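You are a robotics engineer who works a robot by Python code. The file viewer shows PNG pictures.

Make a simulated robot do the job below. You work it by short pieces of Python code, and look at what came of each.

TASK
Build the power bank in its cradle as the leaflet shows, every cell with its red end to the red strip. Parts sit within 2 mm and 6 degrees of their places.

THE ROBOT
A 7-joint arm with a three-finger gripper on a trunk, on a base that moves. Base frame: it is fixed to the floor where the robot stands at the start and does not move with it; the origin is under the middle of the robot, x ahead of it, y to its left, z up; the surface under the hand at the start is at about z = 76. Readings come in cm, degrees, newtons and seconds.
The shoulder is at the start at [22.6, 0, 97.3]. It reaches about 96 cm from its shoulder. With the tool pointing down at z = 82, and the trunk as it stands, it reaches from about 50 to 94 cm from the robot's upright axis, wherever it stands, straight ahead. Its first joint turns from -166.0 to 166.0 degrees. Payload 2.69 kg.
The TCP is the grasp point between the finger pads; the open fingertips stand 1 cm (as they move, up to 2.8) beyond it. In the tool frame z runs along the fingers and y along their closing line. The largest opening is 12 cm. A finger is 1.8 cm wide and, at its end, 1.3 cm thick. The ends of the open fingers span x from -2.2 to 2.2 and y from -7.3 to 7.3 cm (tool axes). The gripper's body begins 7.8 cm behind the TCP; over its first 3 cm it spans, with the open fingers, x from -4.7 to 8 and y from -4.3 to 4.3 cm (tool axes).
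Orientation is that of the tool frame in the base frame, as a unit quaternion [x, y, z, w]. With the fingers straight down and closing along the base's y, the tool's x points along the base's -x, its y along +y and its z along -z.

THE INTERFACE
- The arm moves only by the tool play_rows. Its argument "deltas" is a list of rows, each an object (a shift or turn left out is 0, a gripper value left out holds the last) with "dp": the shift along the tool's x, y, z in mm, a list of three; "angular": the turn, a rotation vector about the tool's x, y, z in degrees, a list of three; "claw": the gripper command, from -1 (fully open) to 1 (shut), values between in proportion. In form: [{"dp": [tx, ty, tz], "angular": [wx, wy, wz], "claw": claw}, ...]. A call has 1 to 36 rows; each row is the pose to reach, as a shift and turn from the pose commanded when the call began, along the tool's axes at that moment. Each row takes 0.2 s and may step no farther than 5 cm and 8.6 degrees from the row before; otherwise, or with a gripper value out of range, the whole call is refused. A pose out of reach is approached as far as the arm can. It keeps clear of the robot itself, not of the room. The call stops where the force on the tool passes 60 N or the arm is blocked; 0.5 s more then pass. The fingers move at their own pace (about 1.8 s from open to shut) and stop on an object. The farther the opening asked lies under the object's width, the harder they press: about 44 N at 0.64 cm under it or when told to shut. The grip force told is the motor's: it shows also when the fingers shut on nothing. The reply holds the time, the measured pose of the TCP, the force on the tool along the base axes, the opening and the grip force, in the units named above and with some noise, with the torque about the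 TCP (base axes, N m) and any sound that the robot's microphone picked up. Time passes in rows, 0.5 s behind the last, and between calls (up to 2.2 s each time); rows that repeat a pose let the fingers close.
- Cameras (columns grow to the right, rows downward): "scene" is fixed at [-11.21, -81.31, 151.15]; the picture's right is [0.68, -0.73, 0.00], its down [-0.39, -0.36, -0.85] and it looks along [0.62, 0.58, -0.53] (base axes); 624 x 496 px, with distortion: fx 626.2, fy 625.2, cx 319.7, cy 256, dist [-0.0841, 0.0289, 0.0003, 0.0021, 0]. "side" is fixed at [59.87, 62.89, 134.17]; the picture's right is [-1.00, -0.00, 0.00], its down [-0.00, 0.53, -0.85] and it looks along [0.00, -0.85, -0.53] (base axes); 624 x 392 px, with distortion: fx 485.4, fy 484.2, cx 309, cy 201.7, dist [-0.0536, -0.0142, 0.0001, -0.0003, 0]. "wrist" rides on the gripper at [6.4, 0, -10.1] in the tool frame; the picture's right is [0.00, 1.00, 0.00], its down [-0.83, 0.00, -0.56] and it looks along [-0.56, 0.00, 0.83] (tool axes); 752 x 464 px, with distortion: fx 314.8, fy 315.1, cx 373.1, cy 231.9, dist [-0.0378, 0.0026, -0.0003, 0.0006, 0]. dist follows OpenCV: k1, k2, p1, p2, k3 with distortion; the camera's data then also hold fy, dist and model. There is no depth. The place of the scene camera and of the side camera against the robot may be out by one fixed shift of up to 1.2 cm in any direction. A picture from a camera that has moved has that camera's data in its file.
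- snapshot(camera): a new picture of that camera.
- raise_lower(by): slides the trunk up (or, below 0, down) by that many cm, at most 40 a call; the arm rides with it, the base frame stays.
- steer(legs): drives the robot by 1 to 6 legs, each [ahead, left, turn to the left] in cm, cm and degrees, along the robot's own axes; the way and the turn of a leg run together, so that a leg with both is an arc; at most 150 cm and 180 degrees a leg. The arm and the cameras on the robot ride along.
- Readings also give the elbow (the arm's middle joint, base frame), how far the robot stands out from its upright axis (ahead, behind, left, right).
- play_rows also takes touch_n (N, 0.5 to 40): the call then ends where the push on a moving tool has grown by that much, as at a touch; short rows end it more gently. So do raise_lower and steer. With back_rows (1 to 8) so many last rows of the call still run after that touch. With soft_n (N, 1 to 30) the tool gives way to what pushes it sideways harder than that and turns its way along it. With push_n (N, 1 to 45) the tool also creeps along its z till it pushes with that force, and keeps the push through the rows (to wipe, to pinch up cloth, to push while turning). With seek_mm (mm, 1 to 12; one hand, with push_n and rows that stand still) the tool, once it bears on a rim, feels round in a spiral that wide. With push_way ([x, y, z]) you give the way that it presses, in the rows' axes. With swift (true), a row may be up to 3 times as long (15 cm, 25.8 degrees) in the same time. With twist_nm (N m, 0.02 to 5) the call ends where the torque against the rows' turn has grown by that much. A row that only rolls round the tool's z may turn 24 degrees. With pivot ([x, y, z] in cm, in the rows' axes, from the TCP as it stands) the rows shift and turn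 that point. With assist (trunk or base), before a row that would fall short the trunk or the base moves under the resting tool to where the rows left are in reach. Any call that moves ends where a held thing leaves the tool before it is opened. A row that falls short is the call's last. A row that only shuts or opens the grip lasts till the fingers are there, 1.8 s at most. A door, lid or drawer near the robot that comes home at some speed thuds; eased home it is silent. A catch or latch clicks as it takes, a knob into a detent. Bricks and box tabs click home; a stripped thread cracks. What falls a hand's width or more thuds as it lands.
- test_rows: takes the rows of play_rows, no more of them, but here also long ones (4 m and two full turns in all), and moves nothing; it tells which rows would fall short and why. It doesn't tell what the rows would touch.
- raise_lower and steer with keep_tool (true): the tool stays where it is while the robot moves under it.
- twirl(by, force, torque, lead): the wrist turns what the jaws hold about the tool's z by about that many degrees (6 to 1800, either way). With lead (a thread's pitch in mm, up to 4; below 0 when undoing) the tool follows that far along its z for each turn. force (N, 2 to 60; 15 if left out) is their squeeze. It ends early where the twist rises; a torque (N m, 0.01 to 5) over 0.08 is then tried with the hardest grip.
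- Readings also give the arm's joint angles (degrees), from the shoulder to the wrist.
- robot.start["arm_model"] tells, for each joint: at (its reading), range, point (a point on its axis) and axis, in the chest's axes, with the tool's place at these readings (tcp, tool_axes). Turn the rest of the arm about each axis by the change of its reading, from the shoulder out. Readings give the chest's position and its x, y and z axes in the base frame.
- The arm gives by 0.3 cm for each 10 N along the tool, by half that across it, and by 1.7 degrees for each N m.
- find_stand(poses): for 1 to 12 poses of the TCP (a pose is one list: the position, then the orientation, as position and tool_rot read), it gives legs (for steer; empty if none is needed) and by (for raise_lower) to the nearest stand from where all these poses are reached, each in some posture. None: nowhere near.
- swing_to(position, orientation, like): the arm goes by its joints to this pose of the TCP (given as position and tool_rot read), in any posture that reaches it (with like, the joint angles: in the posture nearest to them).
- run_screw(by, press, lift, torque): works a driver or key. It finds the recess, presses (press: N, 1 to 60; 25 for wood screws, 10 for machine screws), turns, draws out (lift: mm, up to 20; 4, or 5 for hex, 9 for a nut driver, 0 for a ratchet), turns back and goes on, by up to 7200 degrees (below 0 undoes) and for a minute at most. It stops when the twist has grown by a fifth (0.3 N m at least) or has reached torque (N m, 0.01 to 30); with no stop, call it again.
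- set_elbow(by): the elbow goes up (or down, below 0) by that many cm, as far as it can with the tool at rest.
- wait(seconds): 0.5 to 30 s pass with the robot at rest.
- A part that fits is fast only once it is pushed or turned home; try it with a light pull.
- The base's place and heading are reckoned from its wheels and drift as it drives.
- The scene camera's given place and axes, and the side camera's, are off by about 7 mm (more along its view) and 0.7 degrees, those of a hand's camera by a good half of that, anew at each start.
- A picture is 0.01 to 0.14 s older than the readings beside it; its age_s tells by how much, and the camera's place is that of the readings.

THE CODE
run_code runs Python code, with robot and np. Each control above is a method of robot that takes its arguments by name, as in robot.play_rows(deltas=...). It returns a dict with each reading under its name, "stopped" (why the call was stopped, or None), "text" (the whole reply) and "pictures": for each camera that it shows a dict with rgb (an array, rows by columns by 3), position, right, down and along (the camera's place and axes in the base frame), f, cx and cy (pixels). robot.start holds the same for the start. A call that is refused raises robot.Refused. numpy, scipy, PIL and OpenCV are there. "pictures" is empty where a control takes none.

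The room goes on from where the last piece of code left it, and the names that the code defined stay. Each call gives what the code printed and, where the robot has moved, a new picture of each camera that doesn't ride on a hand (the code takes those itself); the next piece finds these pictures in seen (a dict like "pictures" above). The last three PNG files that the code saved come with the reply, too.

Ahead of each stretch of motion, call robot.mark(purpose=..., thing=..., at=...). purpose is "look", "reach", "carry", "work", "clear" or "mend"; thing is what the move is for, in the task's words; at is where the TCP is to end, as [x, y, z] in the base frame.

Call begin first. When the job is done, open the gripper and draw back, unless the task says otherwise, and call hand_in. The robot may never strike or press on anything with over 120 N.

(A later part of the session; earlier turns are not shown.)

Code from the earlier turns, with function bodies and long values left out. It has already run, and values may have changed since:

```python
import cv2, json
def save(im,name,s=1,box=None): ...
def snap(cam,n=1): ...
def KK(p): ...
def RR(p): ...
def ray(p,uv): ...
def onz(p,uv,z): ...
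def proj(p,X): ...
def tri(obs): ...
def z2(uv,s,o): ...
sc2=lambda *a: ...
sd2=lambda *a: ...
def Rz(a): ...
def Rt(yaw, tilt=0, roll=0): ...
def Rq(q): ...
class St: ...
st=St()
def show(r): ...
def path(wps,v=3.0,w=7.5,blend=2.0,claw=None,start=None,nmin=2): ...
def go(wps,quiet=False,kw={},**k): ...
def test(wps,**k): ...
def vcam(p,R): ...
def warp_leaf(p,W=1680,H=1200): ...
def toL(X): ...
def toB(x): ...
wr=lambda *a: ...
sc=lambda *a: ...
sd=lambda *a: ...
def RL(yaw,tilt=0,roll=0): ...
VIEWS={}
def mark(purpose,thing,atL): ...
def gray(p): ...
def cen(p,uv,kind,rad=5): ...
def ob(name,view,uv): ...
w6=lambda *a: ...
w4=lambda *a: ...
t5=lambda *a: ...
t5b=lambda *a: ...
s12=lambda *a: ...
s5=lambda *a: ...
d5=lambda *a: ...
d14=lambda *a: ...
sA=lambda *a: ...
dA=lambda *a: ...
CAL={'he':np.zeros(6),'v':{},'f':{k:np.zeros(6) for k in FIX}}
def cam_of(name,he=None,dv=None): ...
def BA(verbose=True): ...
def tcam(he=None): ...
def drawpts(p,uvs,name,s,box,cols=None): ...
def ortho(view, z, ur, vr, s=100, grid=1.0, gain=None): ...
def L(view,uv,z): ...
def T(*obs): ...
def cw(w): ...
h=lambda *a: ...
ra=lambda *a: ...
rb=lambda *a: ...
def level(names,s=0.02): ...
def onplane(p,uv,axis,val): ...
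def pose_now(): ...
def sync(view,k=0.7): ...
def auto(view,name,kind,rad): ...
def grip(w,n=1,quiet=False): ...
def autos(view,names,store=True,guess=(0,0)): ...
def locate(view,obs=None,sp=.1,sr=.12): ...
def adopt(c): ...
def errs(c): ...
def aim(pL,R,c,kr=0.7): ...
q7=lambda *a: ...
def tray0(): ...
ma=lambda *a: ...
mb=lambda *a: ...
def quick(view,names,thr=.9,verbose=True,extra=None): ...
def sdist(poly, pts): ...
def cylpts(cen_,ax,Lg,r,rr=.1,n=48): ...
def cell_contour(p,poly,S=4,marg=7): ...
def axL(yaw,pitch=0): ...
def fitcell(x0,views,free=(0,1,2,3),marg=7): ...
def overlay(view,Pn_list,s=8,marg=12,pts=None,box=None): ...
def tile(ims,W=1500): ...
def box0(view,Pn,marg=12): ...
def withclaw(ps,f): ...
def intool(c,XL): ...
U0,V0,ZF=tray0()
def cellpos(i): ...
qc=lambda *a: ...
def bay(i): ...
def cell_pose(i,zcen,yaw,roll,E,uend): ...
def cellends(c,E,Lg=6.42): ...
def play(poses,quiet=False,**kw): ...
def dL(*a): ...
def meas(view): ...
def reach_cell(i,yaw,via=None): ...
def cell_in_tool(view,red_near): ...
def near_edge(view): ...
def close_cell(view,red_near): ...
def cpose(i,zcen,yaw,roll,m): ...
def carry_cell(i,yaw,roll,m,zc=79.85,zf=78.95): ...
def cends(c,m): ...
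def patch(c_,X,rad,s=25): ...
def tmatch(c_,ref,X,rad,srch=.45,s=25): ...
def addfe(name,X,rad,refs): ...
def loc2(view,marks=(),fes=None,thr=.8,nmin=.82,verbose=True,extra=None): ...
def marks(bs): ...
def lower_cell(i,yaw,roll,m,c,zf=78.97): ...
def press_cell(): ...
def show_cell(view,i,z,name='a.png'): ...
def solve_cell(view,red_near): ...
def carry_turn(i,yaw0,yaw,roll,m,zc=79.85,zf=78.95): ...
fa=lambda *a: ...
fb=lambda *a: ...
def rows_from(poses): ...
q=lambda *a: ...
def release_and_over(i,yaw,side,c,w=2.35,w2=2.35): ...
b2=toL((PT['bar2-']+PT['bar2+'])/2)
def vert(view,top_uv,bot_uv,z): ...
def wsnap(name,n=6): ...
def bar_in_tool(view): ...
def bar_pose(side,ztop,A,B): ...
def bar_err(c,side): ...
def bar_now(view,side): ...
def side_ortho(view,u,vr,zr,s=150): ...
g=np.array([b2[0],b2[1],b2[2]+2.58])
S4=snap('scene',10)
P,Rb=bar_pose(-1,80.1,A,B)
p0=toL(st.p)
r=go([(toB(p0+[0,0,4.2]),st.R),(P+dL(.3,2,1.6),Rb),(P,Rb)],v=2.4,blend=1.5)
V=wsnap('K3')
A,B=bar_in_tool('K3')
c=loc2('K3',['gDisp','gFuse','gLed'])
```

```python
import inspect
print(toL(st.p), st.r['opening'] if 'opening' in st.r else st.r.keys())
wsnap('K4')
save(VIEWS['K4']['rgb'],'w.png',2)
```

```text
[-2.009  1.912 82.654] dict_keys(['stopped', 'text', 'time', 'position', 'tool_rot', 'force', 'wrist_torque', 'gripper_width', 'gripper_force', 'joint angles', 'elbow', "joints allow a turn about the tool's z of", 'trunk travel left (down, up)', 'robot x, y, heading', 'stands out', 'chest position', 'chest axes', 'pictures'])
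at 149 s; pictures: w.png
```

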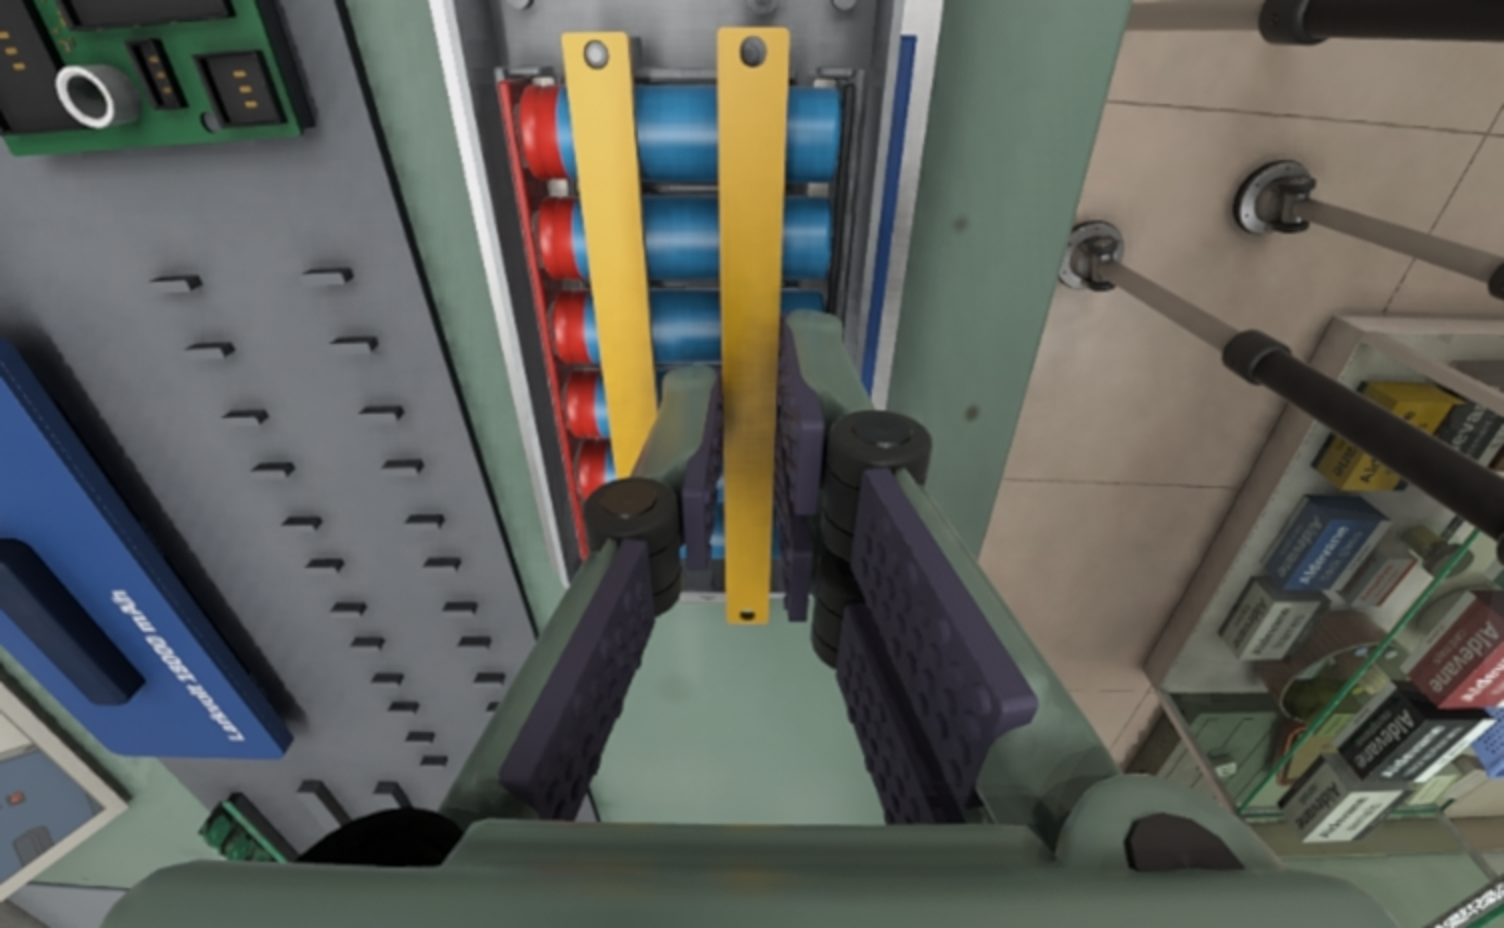

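```python
print(bar_err(c,-1))
st.p+=.4*(c['tp']-st.p)
Pb,Rb=bar_pose(-1,79.58,A,B); P,Rg=aim(toL(Pb),Rb,c)
print(toL(P),toL(Pb))
mark('carry','yellow bar 2',toL(P))
r=play(path([(P,Rg)],v=.6))
wsnap('K5'); c=loc2('K5',['gDisp','gFuse','gLed']); print(bar_err(c,-1))
save(VIEWS['K5']['rgb'],'w.png',2)
```

```text
[array([-0.068, -0.013, 80.14 ]), array([-0.065, -0.003, 80.151])]
[-1.967  1.922 82.109] [-2.01   1.92  82.141]
t 149.8 pL [-1.87  2.   82.14] cmd [-1.97  1.92 82.11] F [0.6 0.2 0.5] T [-0.01  0.03  0.01] w 1.21 gf 18.4 j [-39.3, 102.5, 80.1, 132.6, 74.3, 88.7, 12.9]
loc K5 spot spot2 tube pcbNL gFuse gLed | d [-0.06  0.05 -0.02] max 0.5 rel [-1.416 -0.081 82.075] err [-0.02 -0.05 -0.03] rot [ 0.07 -0.25  0.04]
[array([ 0.03 , -0.055, 79.51 ]), array([ 0.034, -0.045, 79.519])]
at 150 s; pictures: scene, side, w.png
```

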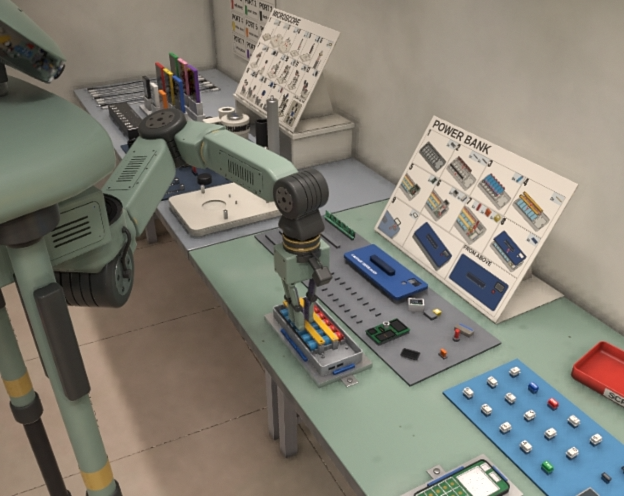

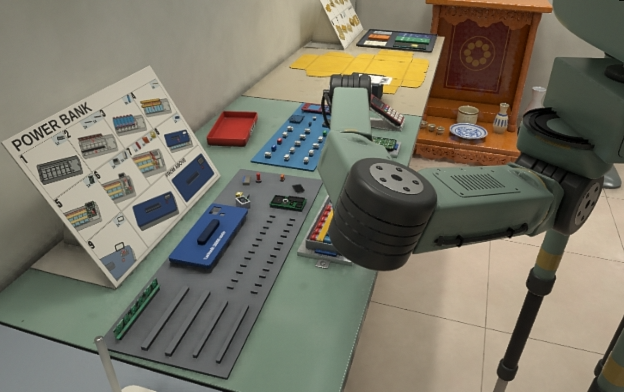

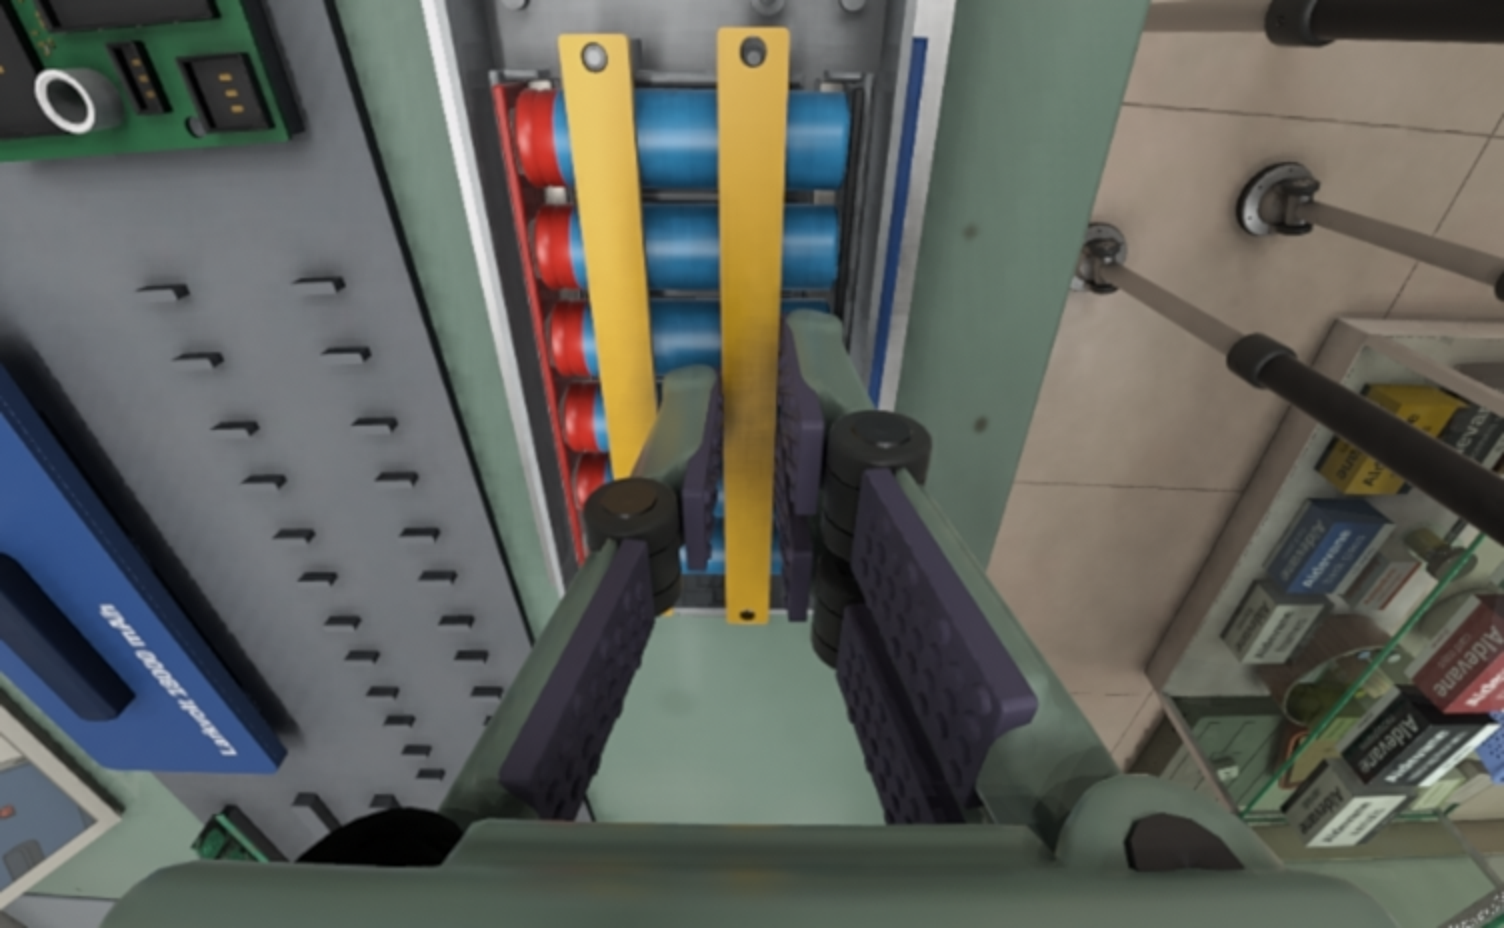

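```python
P=st.p+dL(-.02,.04,-.28)
mark('carry','yellow bar 2',toL(P))
r=play(path([(P,st.R)],v=.25),touch_n=6)
wsnap('K6'); c=loc2('K6',['gDisp','gFuse','gLed']); A2,B2=bar_in_tool('K6'); print(A,B,A2,B2); print(bar_err(c,-1))
save(VIEWS['K6']['rgb'],'w.png',2)
```

```text
t 150.9 pL [-1.96  2.08 81.94] cmd [-1.99  1.96 81.83] F [-0.9  0.2  0.6] T [-0.   -0.03 -0.01] w 1.21 gf 17.6 j [-39.4, 102.3, 80.4, 132.7, 74.7, 88.5, 13.0]
loc K6 spot spot2 gFuse gLed | d [-0.09  0.02  0.07] max 0.4 rel [-1.384 -0.004 81.83 ] err [ 0.03 -0.02  0.  ] rot [-0.03 -0.21  0.01]
[ 6.793 -0.04   2.561] [-6.797 -0.007  2.561] [ 6.789 -0.041  2.563] [-6.801 -0.009  2.563]
[array([ 0.057,  0.018, 79.277]), array([ 0.067,  0.028, 79.261])]
at 151 s; pictures: scene, side, w.png
```

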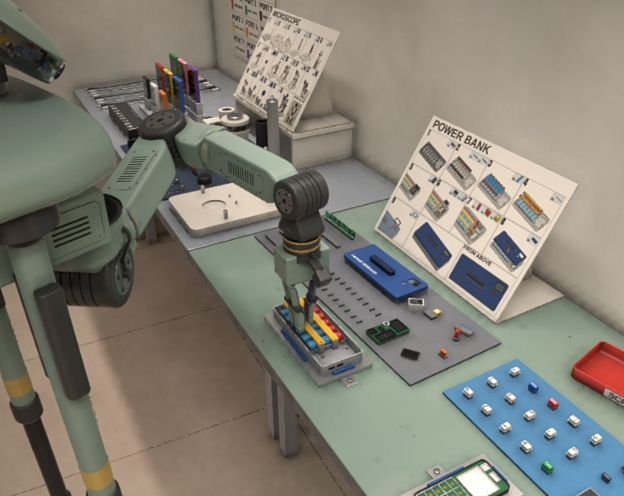

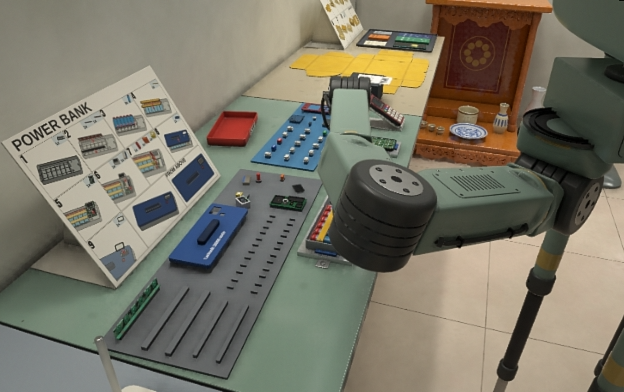

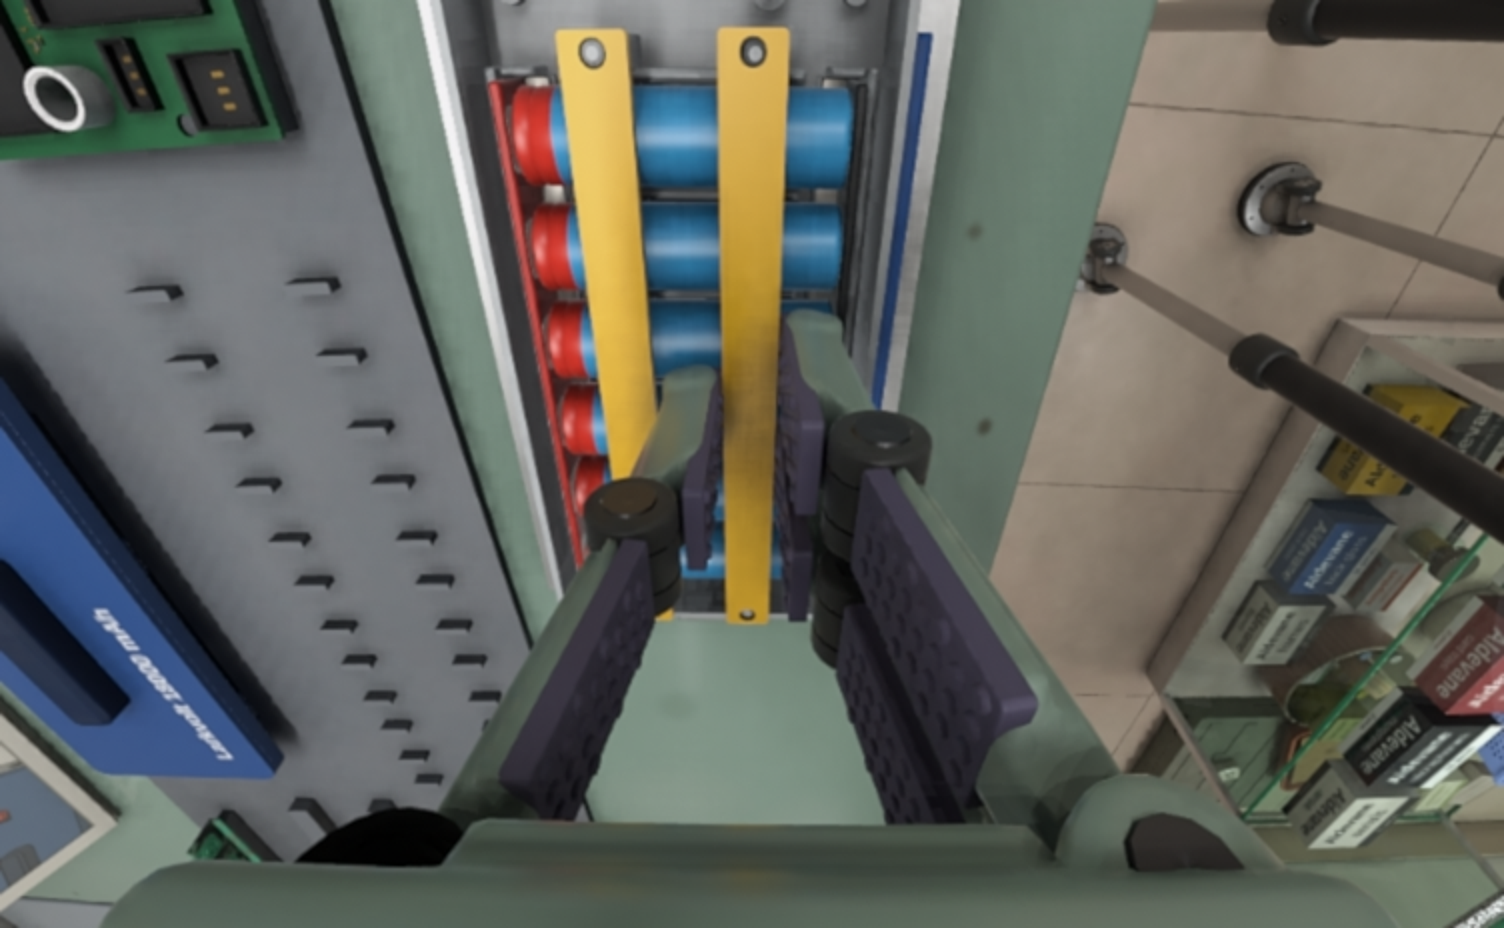

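```python
mark('work','yellow bar 2',[U0-1.4,V0,81.7])
p0=st.p.copy(); up=lambda z: np.r_[p0[:2],z]
r=play([(p0,st.R,cw(1.7)),(up(p0[2]+.15),st.R,cw(1.7)),(up(82.4),st.R,cw(1.7)),(up(82.65),st.R,cw(1.7)),(up(82.65),st.R,cw(.7))])
wsnap('K7'); c=loc2('K7',['gDisp','gFuse','gLed']); print(bar_now('K7',-1),bar_now('K7',1))
save(VIEWS['K7']['rgb'],'w.png',2)
```

```text
t 152.7 pL [-1.87  2.02 82.79] cmd [-1.99  1.96 82.65] F [-1.2  0.3  0.5] T [ 0.01  0.   -0.01] w 0.73 gf 0.0 j [-39.5, 102.8, 79.2, 132.4, 73.5, 89.1, 13.2]
loc K7 spot spot2 tube pcbNL gDisp gFuse gLed | d [-0.05  0.07 -0.07] max 0.5 rel [-1.437 -0.028 82.649] err [-0.02 -0.04 -0.  ] rot [ 0.05 -0.34  0.03]
[array([-0.35, -0.35]), array([0.56, 0.56])] [array([-0.32, -0.32]), array([-0.1, -0.1])]
at 153 s; pictures: scene, side, w.png
```

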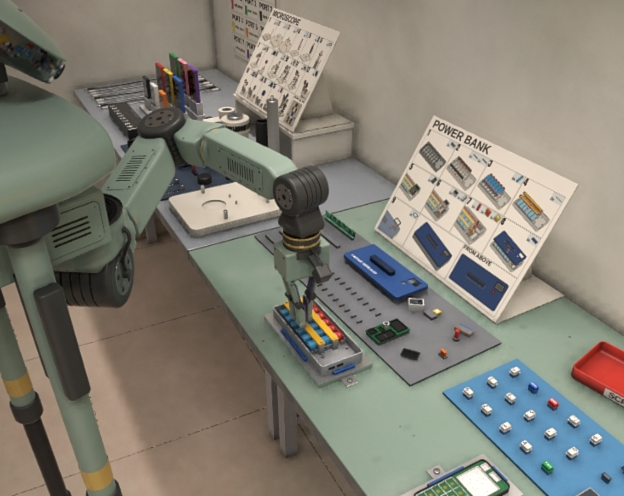

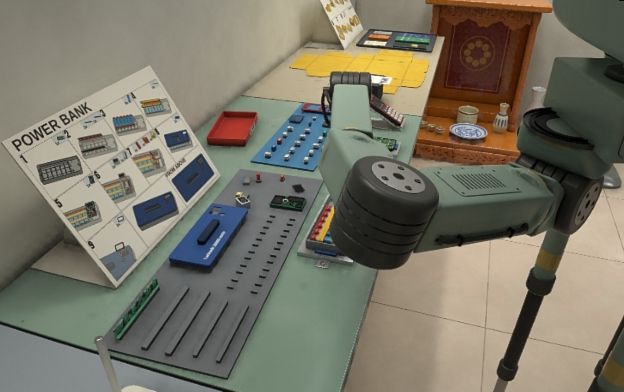

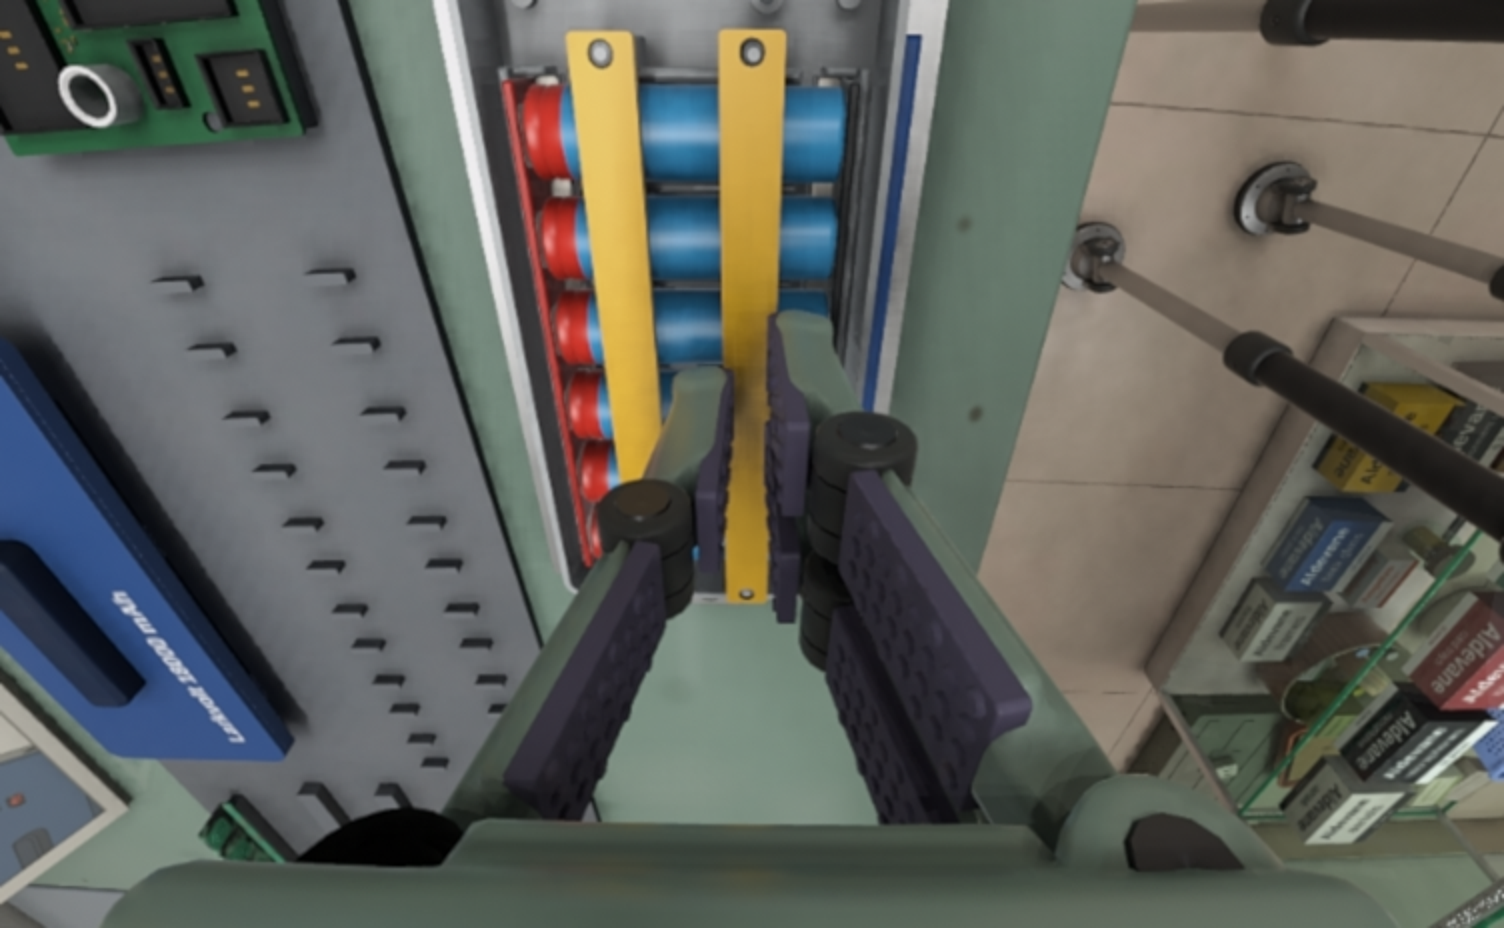

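```python
r=play(path([(up(81.68),st.R)],v=.4),touch_n=12)
wsnap('K8'); c=loc2('K8',['gFuse','gLed']); print(bar_now('K8',-1),bar_now('K8',1))
save(VIEWS['K8']['rgb'],'w.png',2)
```

```text
t 153.7 pL [-1.95  2.1  82.22] cmd [-1.99  1.96 81.68] F [-1.7  0.6 10.1] T [ 0.02  0.09 -0.02] w 0.69 gf 0.2 j [-39.5, 102.5, 80.2, 132.7, 74.5, 88.6, 13.1]
   > heard: snap
loc K8 spot spot2 tube pcbNL gFuse gLed | d [-0.04  0.06 -0.07] max 0.5 rel [-1.429 -0.004 82.085] err [-0.01 -0.02  0.4 ] rot [ 0.09 -0.35  0.01]
[array([-0.32, -0.32]), array([0.47, 0.49])] [array([-0.31, -0.3 ]), array([-0.1, -0.1])]
at 154 s; pictures: scene, side, w.png
```

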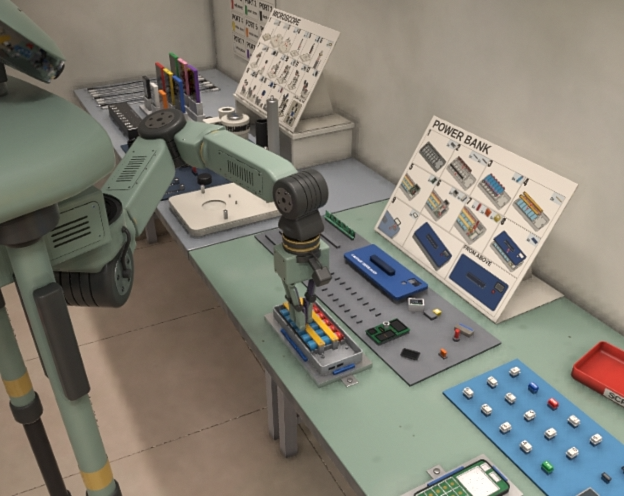

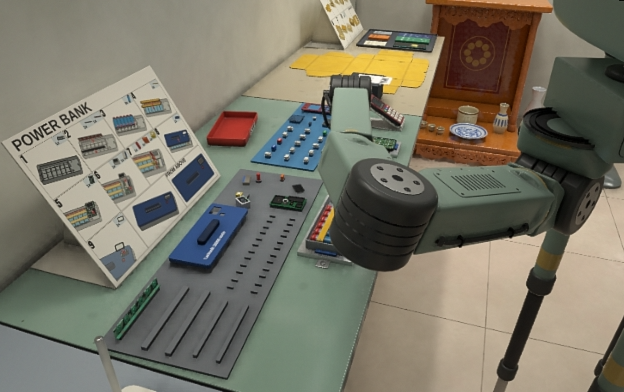

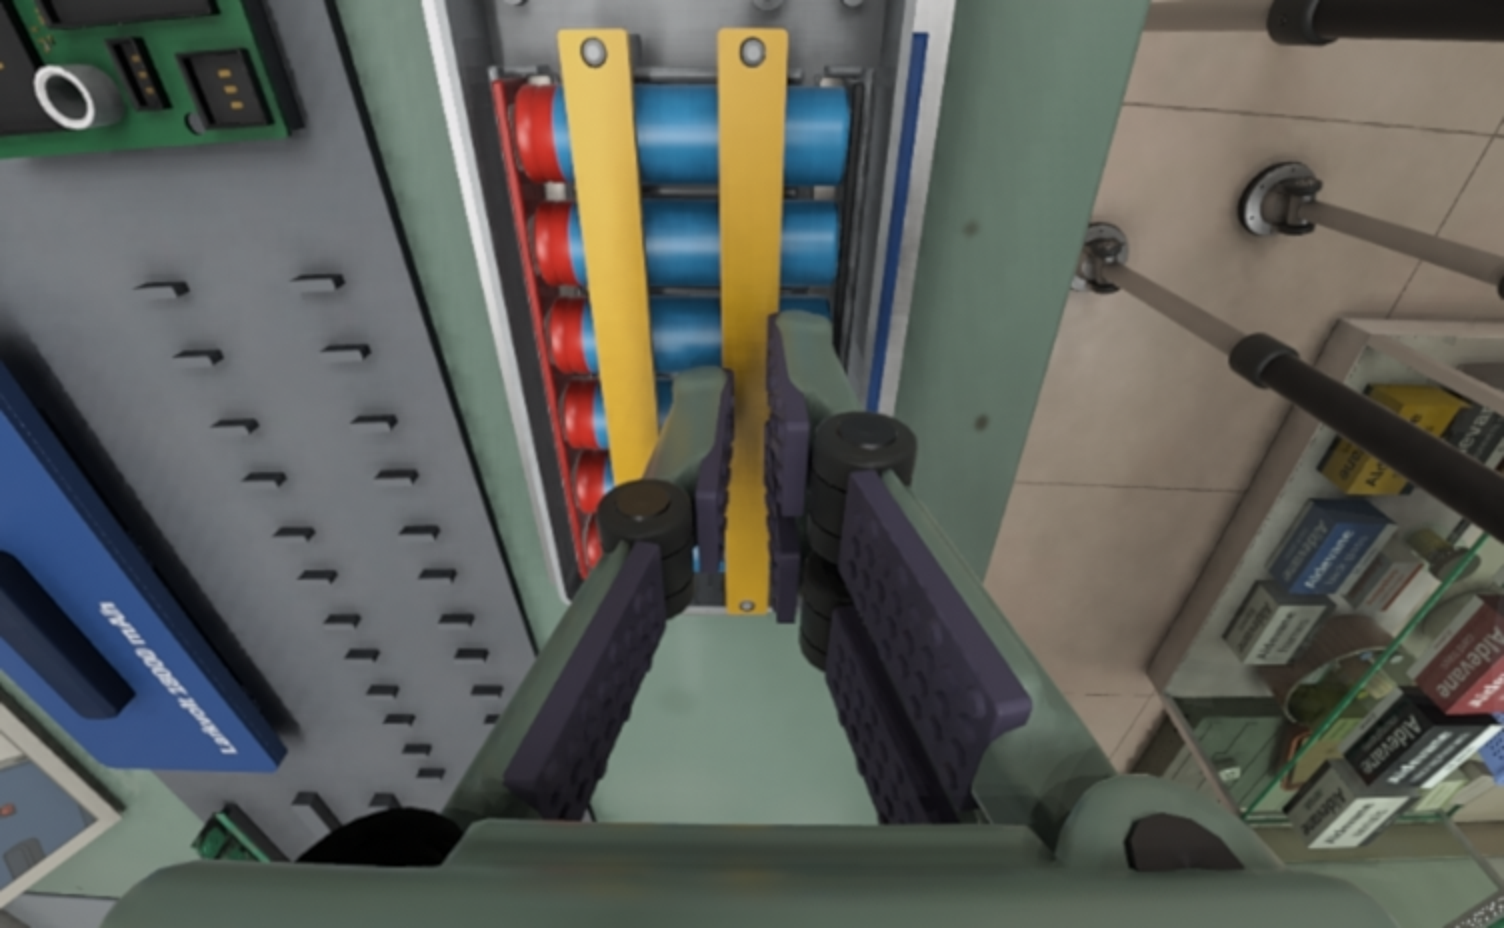

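```python
pl=toL(st.p)
mark('mend','yellow bar 1',[pl[0]+2.8,pl[1],81.68])
ps=path([(toB([pl[0],pl[1],82.9]),st.R),(toB([pl[0]+2.8,pl[1],82.9]),st.R),(toB([pl[0]+2.8,pl[1],82.5]),st.R)],v=.9,blend=.4)
r=play(ps)
r=play(path([(toB([pl[0]+2.8,pl[1],81.68]),st.R)],v=.4),touch_n=12)
wsnap('K9'); c=loc2('K9',['gFuse','gLed']); print(bar_now('K9',-1),bar_now('K9',1))
save(VIEWS['K9']['rgb'],'w.png',2)
```

```text
t 155.5 pL [ 0.91  2.11 82.66] cmd [ 0.81  1.96 82.5 ] F [ 0.   0.5 -0.1] T [ 0.02 -0.04  0.  ] w 0.73 gf 0.1 j [-37.6, 102.6, 80.9, 127.5, 74.6, 89.4, 16.4]
   > heard: pop
t 156.6 pL [ 0.87  1.92 82.1 ] cmd [ 0.81  1.96 81.68] F [-0.7  0.4 10.9] T [ 0.03  0.05 -0.02] w 0.67 gf 0.0 j [-37.5, 102.3, 81.6, 127.7, 75.4, 89.0, 16.2]
   > heard: snap
loc K9 spot spot2 tube pcbNL gFuse gLed | d [-0.03  0.06 -0.01] max 0.3 rel [ 1.439 -0.057 82.082] err [ 0.06 -0.07  0.4 ] rot [ 0.09 -0.31  0.04]
[array([-0.33, -0.33]), array([-0.1 , -0.04])] [array([-0.32, -0.32]), array([0.49, 0.49])]
at 157 s; pictures: scene, side, w.png
```

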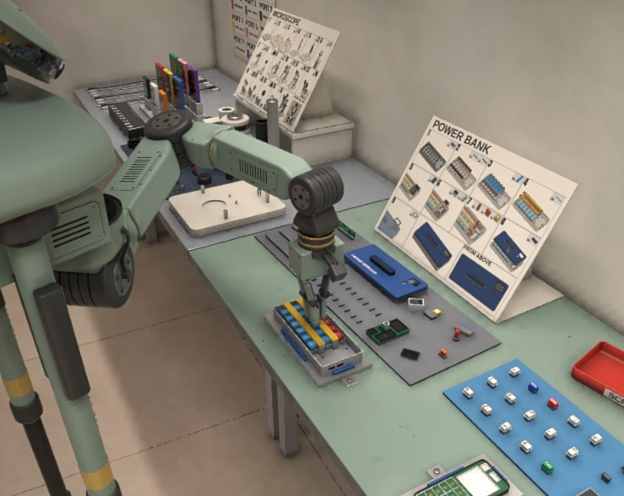

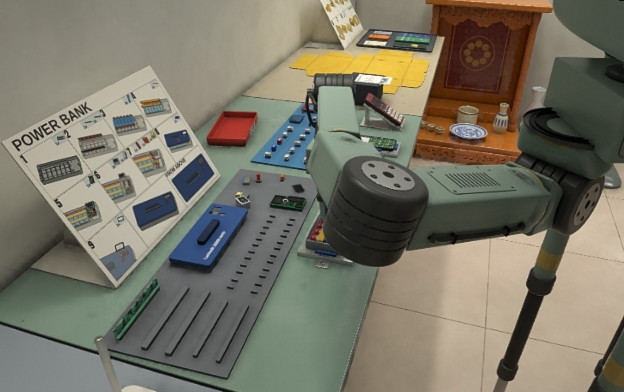

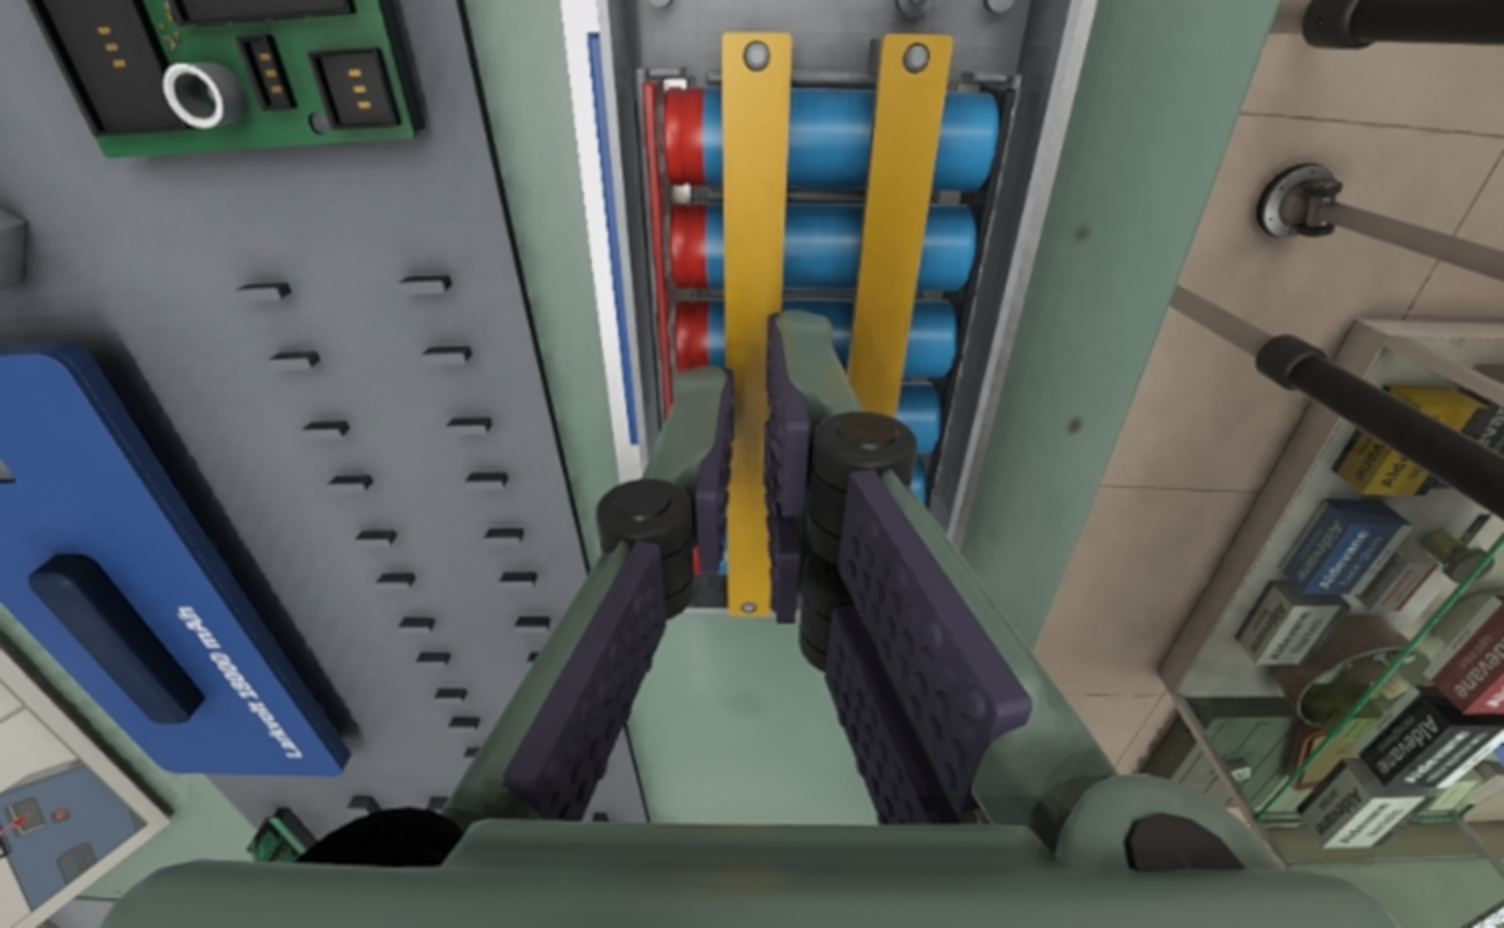

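```python
print(list(VIEWS))
for k in list(VIEWS)[-22:]:
    V=VIEWS[k]
    try:
        cc=cam_of(k); print(k,(toL(cc['tp'])-[U0,V0,0]).round(2),V.get('w'),k in CAL['v'],bar_now(k,1),bar_now(k,-1))
    except Exception as e: print(k,e)
print(st.r['text'])
```

```text
['W0', 'L1', 'T1', 'T1b', 'R1', 'R2', 'R3', 'R4', 'R5', 'R6', 'R7', 'B1', 'B1b', 'B2', 'B3', 'B4', 'B5', 'B6', 'B7', 'M1', 'M2', 'M3', 'C1', 'C2', 'C3', 'C4', 'C5', 'C6', 'C7', 'E1', 'E2', 'E3', 'E4', 'E5', 'E6', 'F1', 'F2', 'F3', 'F4', 'F4b', 'F5', 'F6', 'G1', 'G2', 'G3', 'G4', 'G5', 'G6', 'H1', 'H2', 'H3', 'H4', 'H5', 'H6', 'I1', 'I2', 'I3', 'I4', 'I5', 'I6', 'J1', 'J2', 'J3', 'J4', 'J5', 'J6', 'J7', 'J8', 'K1', 'K2', 'K3', 'K4', 'K5', 'K6', 'K7', 'K8', 'K9']
I2 [11.39 20.28 79.8 ] 1.84 False [array([0.1, 0.1]), array([-0.1, -0.1])] [array([0.1, 0.1]), array([-0.1, -0.1])]
I3 [ 0.16  3.21 82.69] 1.84 True [array([0.1, 0.1]), array([-0.1, -0.1])] [array([0.1, 0.1]), array([-0.1, -0.1])]
I4 [ 0.09  3.15 82.01] 1.84 True [array([0.1, 0.1]), array([-0.1, -0.1])] [array([0.1, 0.1]), array([-0.1, -0.1])]
I5 [ 0.05  3.25 82.93] 0.47 True [array([0.1, 0.1]), array([-0.1, -0.1])] [array([0.1, 0.1]), array([-0.1, -0.1])]
I6 [ 0.02  3.2  81.59] 0.0 True [array([0.1, 0.1]), array([-0.1, -0.1])] [array([0.1, 0.1]), array([-0.1, -0.1])]
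J1 [16.32 30.66 81.26] 2.49 True [array([0.1, 0.1]), array([-0.1, -0.1])] [array([0.1, 0.1]), array([-0.1, -0.1])]
J2 [16.22 30.66 79.89] 1.97 True [array([0.1, 0.1]), array([-0.1, -0.1])] [array([0.1, 0.1]), array([-0.1, -0.1])]
J3 [16.21 30.67 79.77] 1.21 True [array([0.1, 0.1]), array([-0.1, -0.1])] [array([0.1, 0.1]), array([-0.1, -0.1])]
J4 [ 1.22 -0.12 82.55] 1.21 True [array([-0.47, -0.45]), array([-0.1, -0.1])] [array([0.1, 0.1]), array([ 0.36, -0.06])]
J5 [ 1.42 -0.07 82.19] 1.21 True [array([-0.4, -0.4]), array([1., 1.])] [array([0.1, 0.1]), array([ 0. , -0.1])]
J6 [ 1.41  0.04 81.86] 1.21 True [array([-0.3, -0.3]), array([0.71, 0.72])] [array([0.1, 0.1]), array([-0.1 ,  0.24])]
J7 [ 1.38  0.02 81.9 ] 1.84 True [array([-0.3, -0.3]), array([0.63, 0.63])] [array([0.1, 0.1]), array([ 0.09, -0.1 ])]
J8 [ 1.39  0.02 82.1 ] 0.71 True [array([-0.31, -0.31]), array([0.51, 0.52])] [array([0.1, 0.1]), array([-0.1 ,  0.12])]
K1 [20.33 30.82 79.88] 2.19 False [array([0.1, 0.1]), array([-0.1, -0.1])] [array([0.1, 0.1]), array([-0.1, -0.1])]
K2 [20.37 30.78 79.75] 1.21 False [array([0.1, 0.1]), array([-0.1, -0.1])] [array([0.1, 0.1]), array([-0.1, -0.1])]
K3 [-1.51 -0.04 82.71] 1.21 True [array([-0.31, -0.31]), array([ 0.22, -0.1 ])] [array([-0.4 , -0.39]), array([-0.1, -0.1])]
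K4 [-1.42  0.03 82.84] 1.21 False [array([-0.24, -0.29]), array([ 1. , -0.1])] [array([-0.33, -0.32]), array([-0.1, -0.1])]
K5 [-1.42 -0.08 82.08] 1.21 True [array([-0.31, -0.31]), array([ 0.68, -0.1 ])] [array([-0.42, -0.41]), array([0.79, 0.79])]
K6 [-1.38 -0.   81.83] 1.21 True [array([-0.31, -0.31]), array([ 0.67, -0.1 ])] [array([-0.34, -0.34]), array([0.58, 0.58])]
K7 [-1.44 -0.03 82.65] 0.73 True [array([-0.32, -0.32]), array([-0.1, -0.1])] [array([-0.35, -0.35]), array([0.56, 0.56])]
K8 [-1.43 -0.   82.08] 0.69 True [array([-0.31, -0.3 ]), array([-0.1, -0.1])] [array([-0.32, -0.32]), array([0.47, 0.49])]
K9 [ 1.44 -0.06 82.08] 0.67 True [array([-0.32, -0.32]), array([0.49, 0.49])] [array([-0.33, -0.33]), array([-0.1 , -0.04])]
time: 156.6
position: [55.38, -17.57, 82.1]
tool_rot: [-0.594, 0.805, -0.001, 0.001]
force: [-0.5, 0.6, 10.9]
wrist_torque: [0.04, 0.04, -0.02]
gripper_width: 0.67
gripper_force: 0.0
joint angles: [-37.5, 102.3, 81.6, 127.7, 75.4, 89.0, 16.2]
elbow: [52.41, 18.49, 105.65]
joints allow a turn about the tool's z of: [160.0, -190.0]
trunk travel left (down, up): [-54.7, 6.6]
robot x, y, heading: [-0.19, -0.03, 0.1]
stands out: [61.4, 30.6, 30.6, 30.6]
chest position: [12.53, 0.03, 97.22]
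chest axes: [[1.0, 0.0, 0.0005], [0.0, 1.0, -0.0002], [-0.0005, 0.0002, 1.0]]
heard: snap
at 157 s; pictures: none, as the robot has not moved
```

```python
ims=[]
for k in ('J4','J6','J7','J8','K3','K5','K6','K7','K8','K9'):
    im=VIEWS[k]['rgb'][255:330,270:420]
    im=cv2.resize((255*(im/255.)**.7).astype(np.uint8),None,fx=5,fy=5,interpolation=cv2.INTER_CUBIC); cv2.putText(im,k,(5,25),0,.9,(255,0,255),2); ims.append(im)
save(np.vstack([np.hstack(ims[i:i+2]) for i in range(0,10,2)]),'a.png')
save(VIEWS['I6']['rgb'],'b.png',2)
save(VIEWS['J4']['rgb'],'w.png',2)
```

```text
at 157 s; pictures: a.png, b.png, w.png
```

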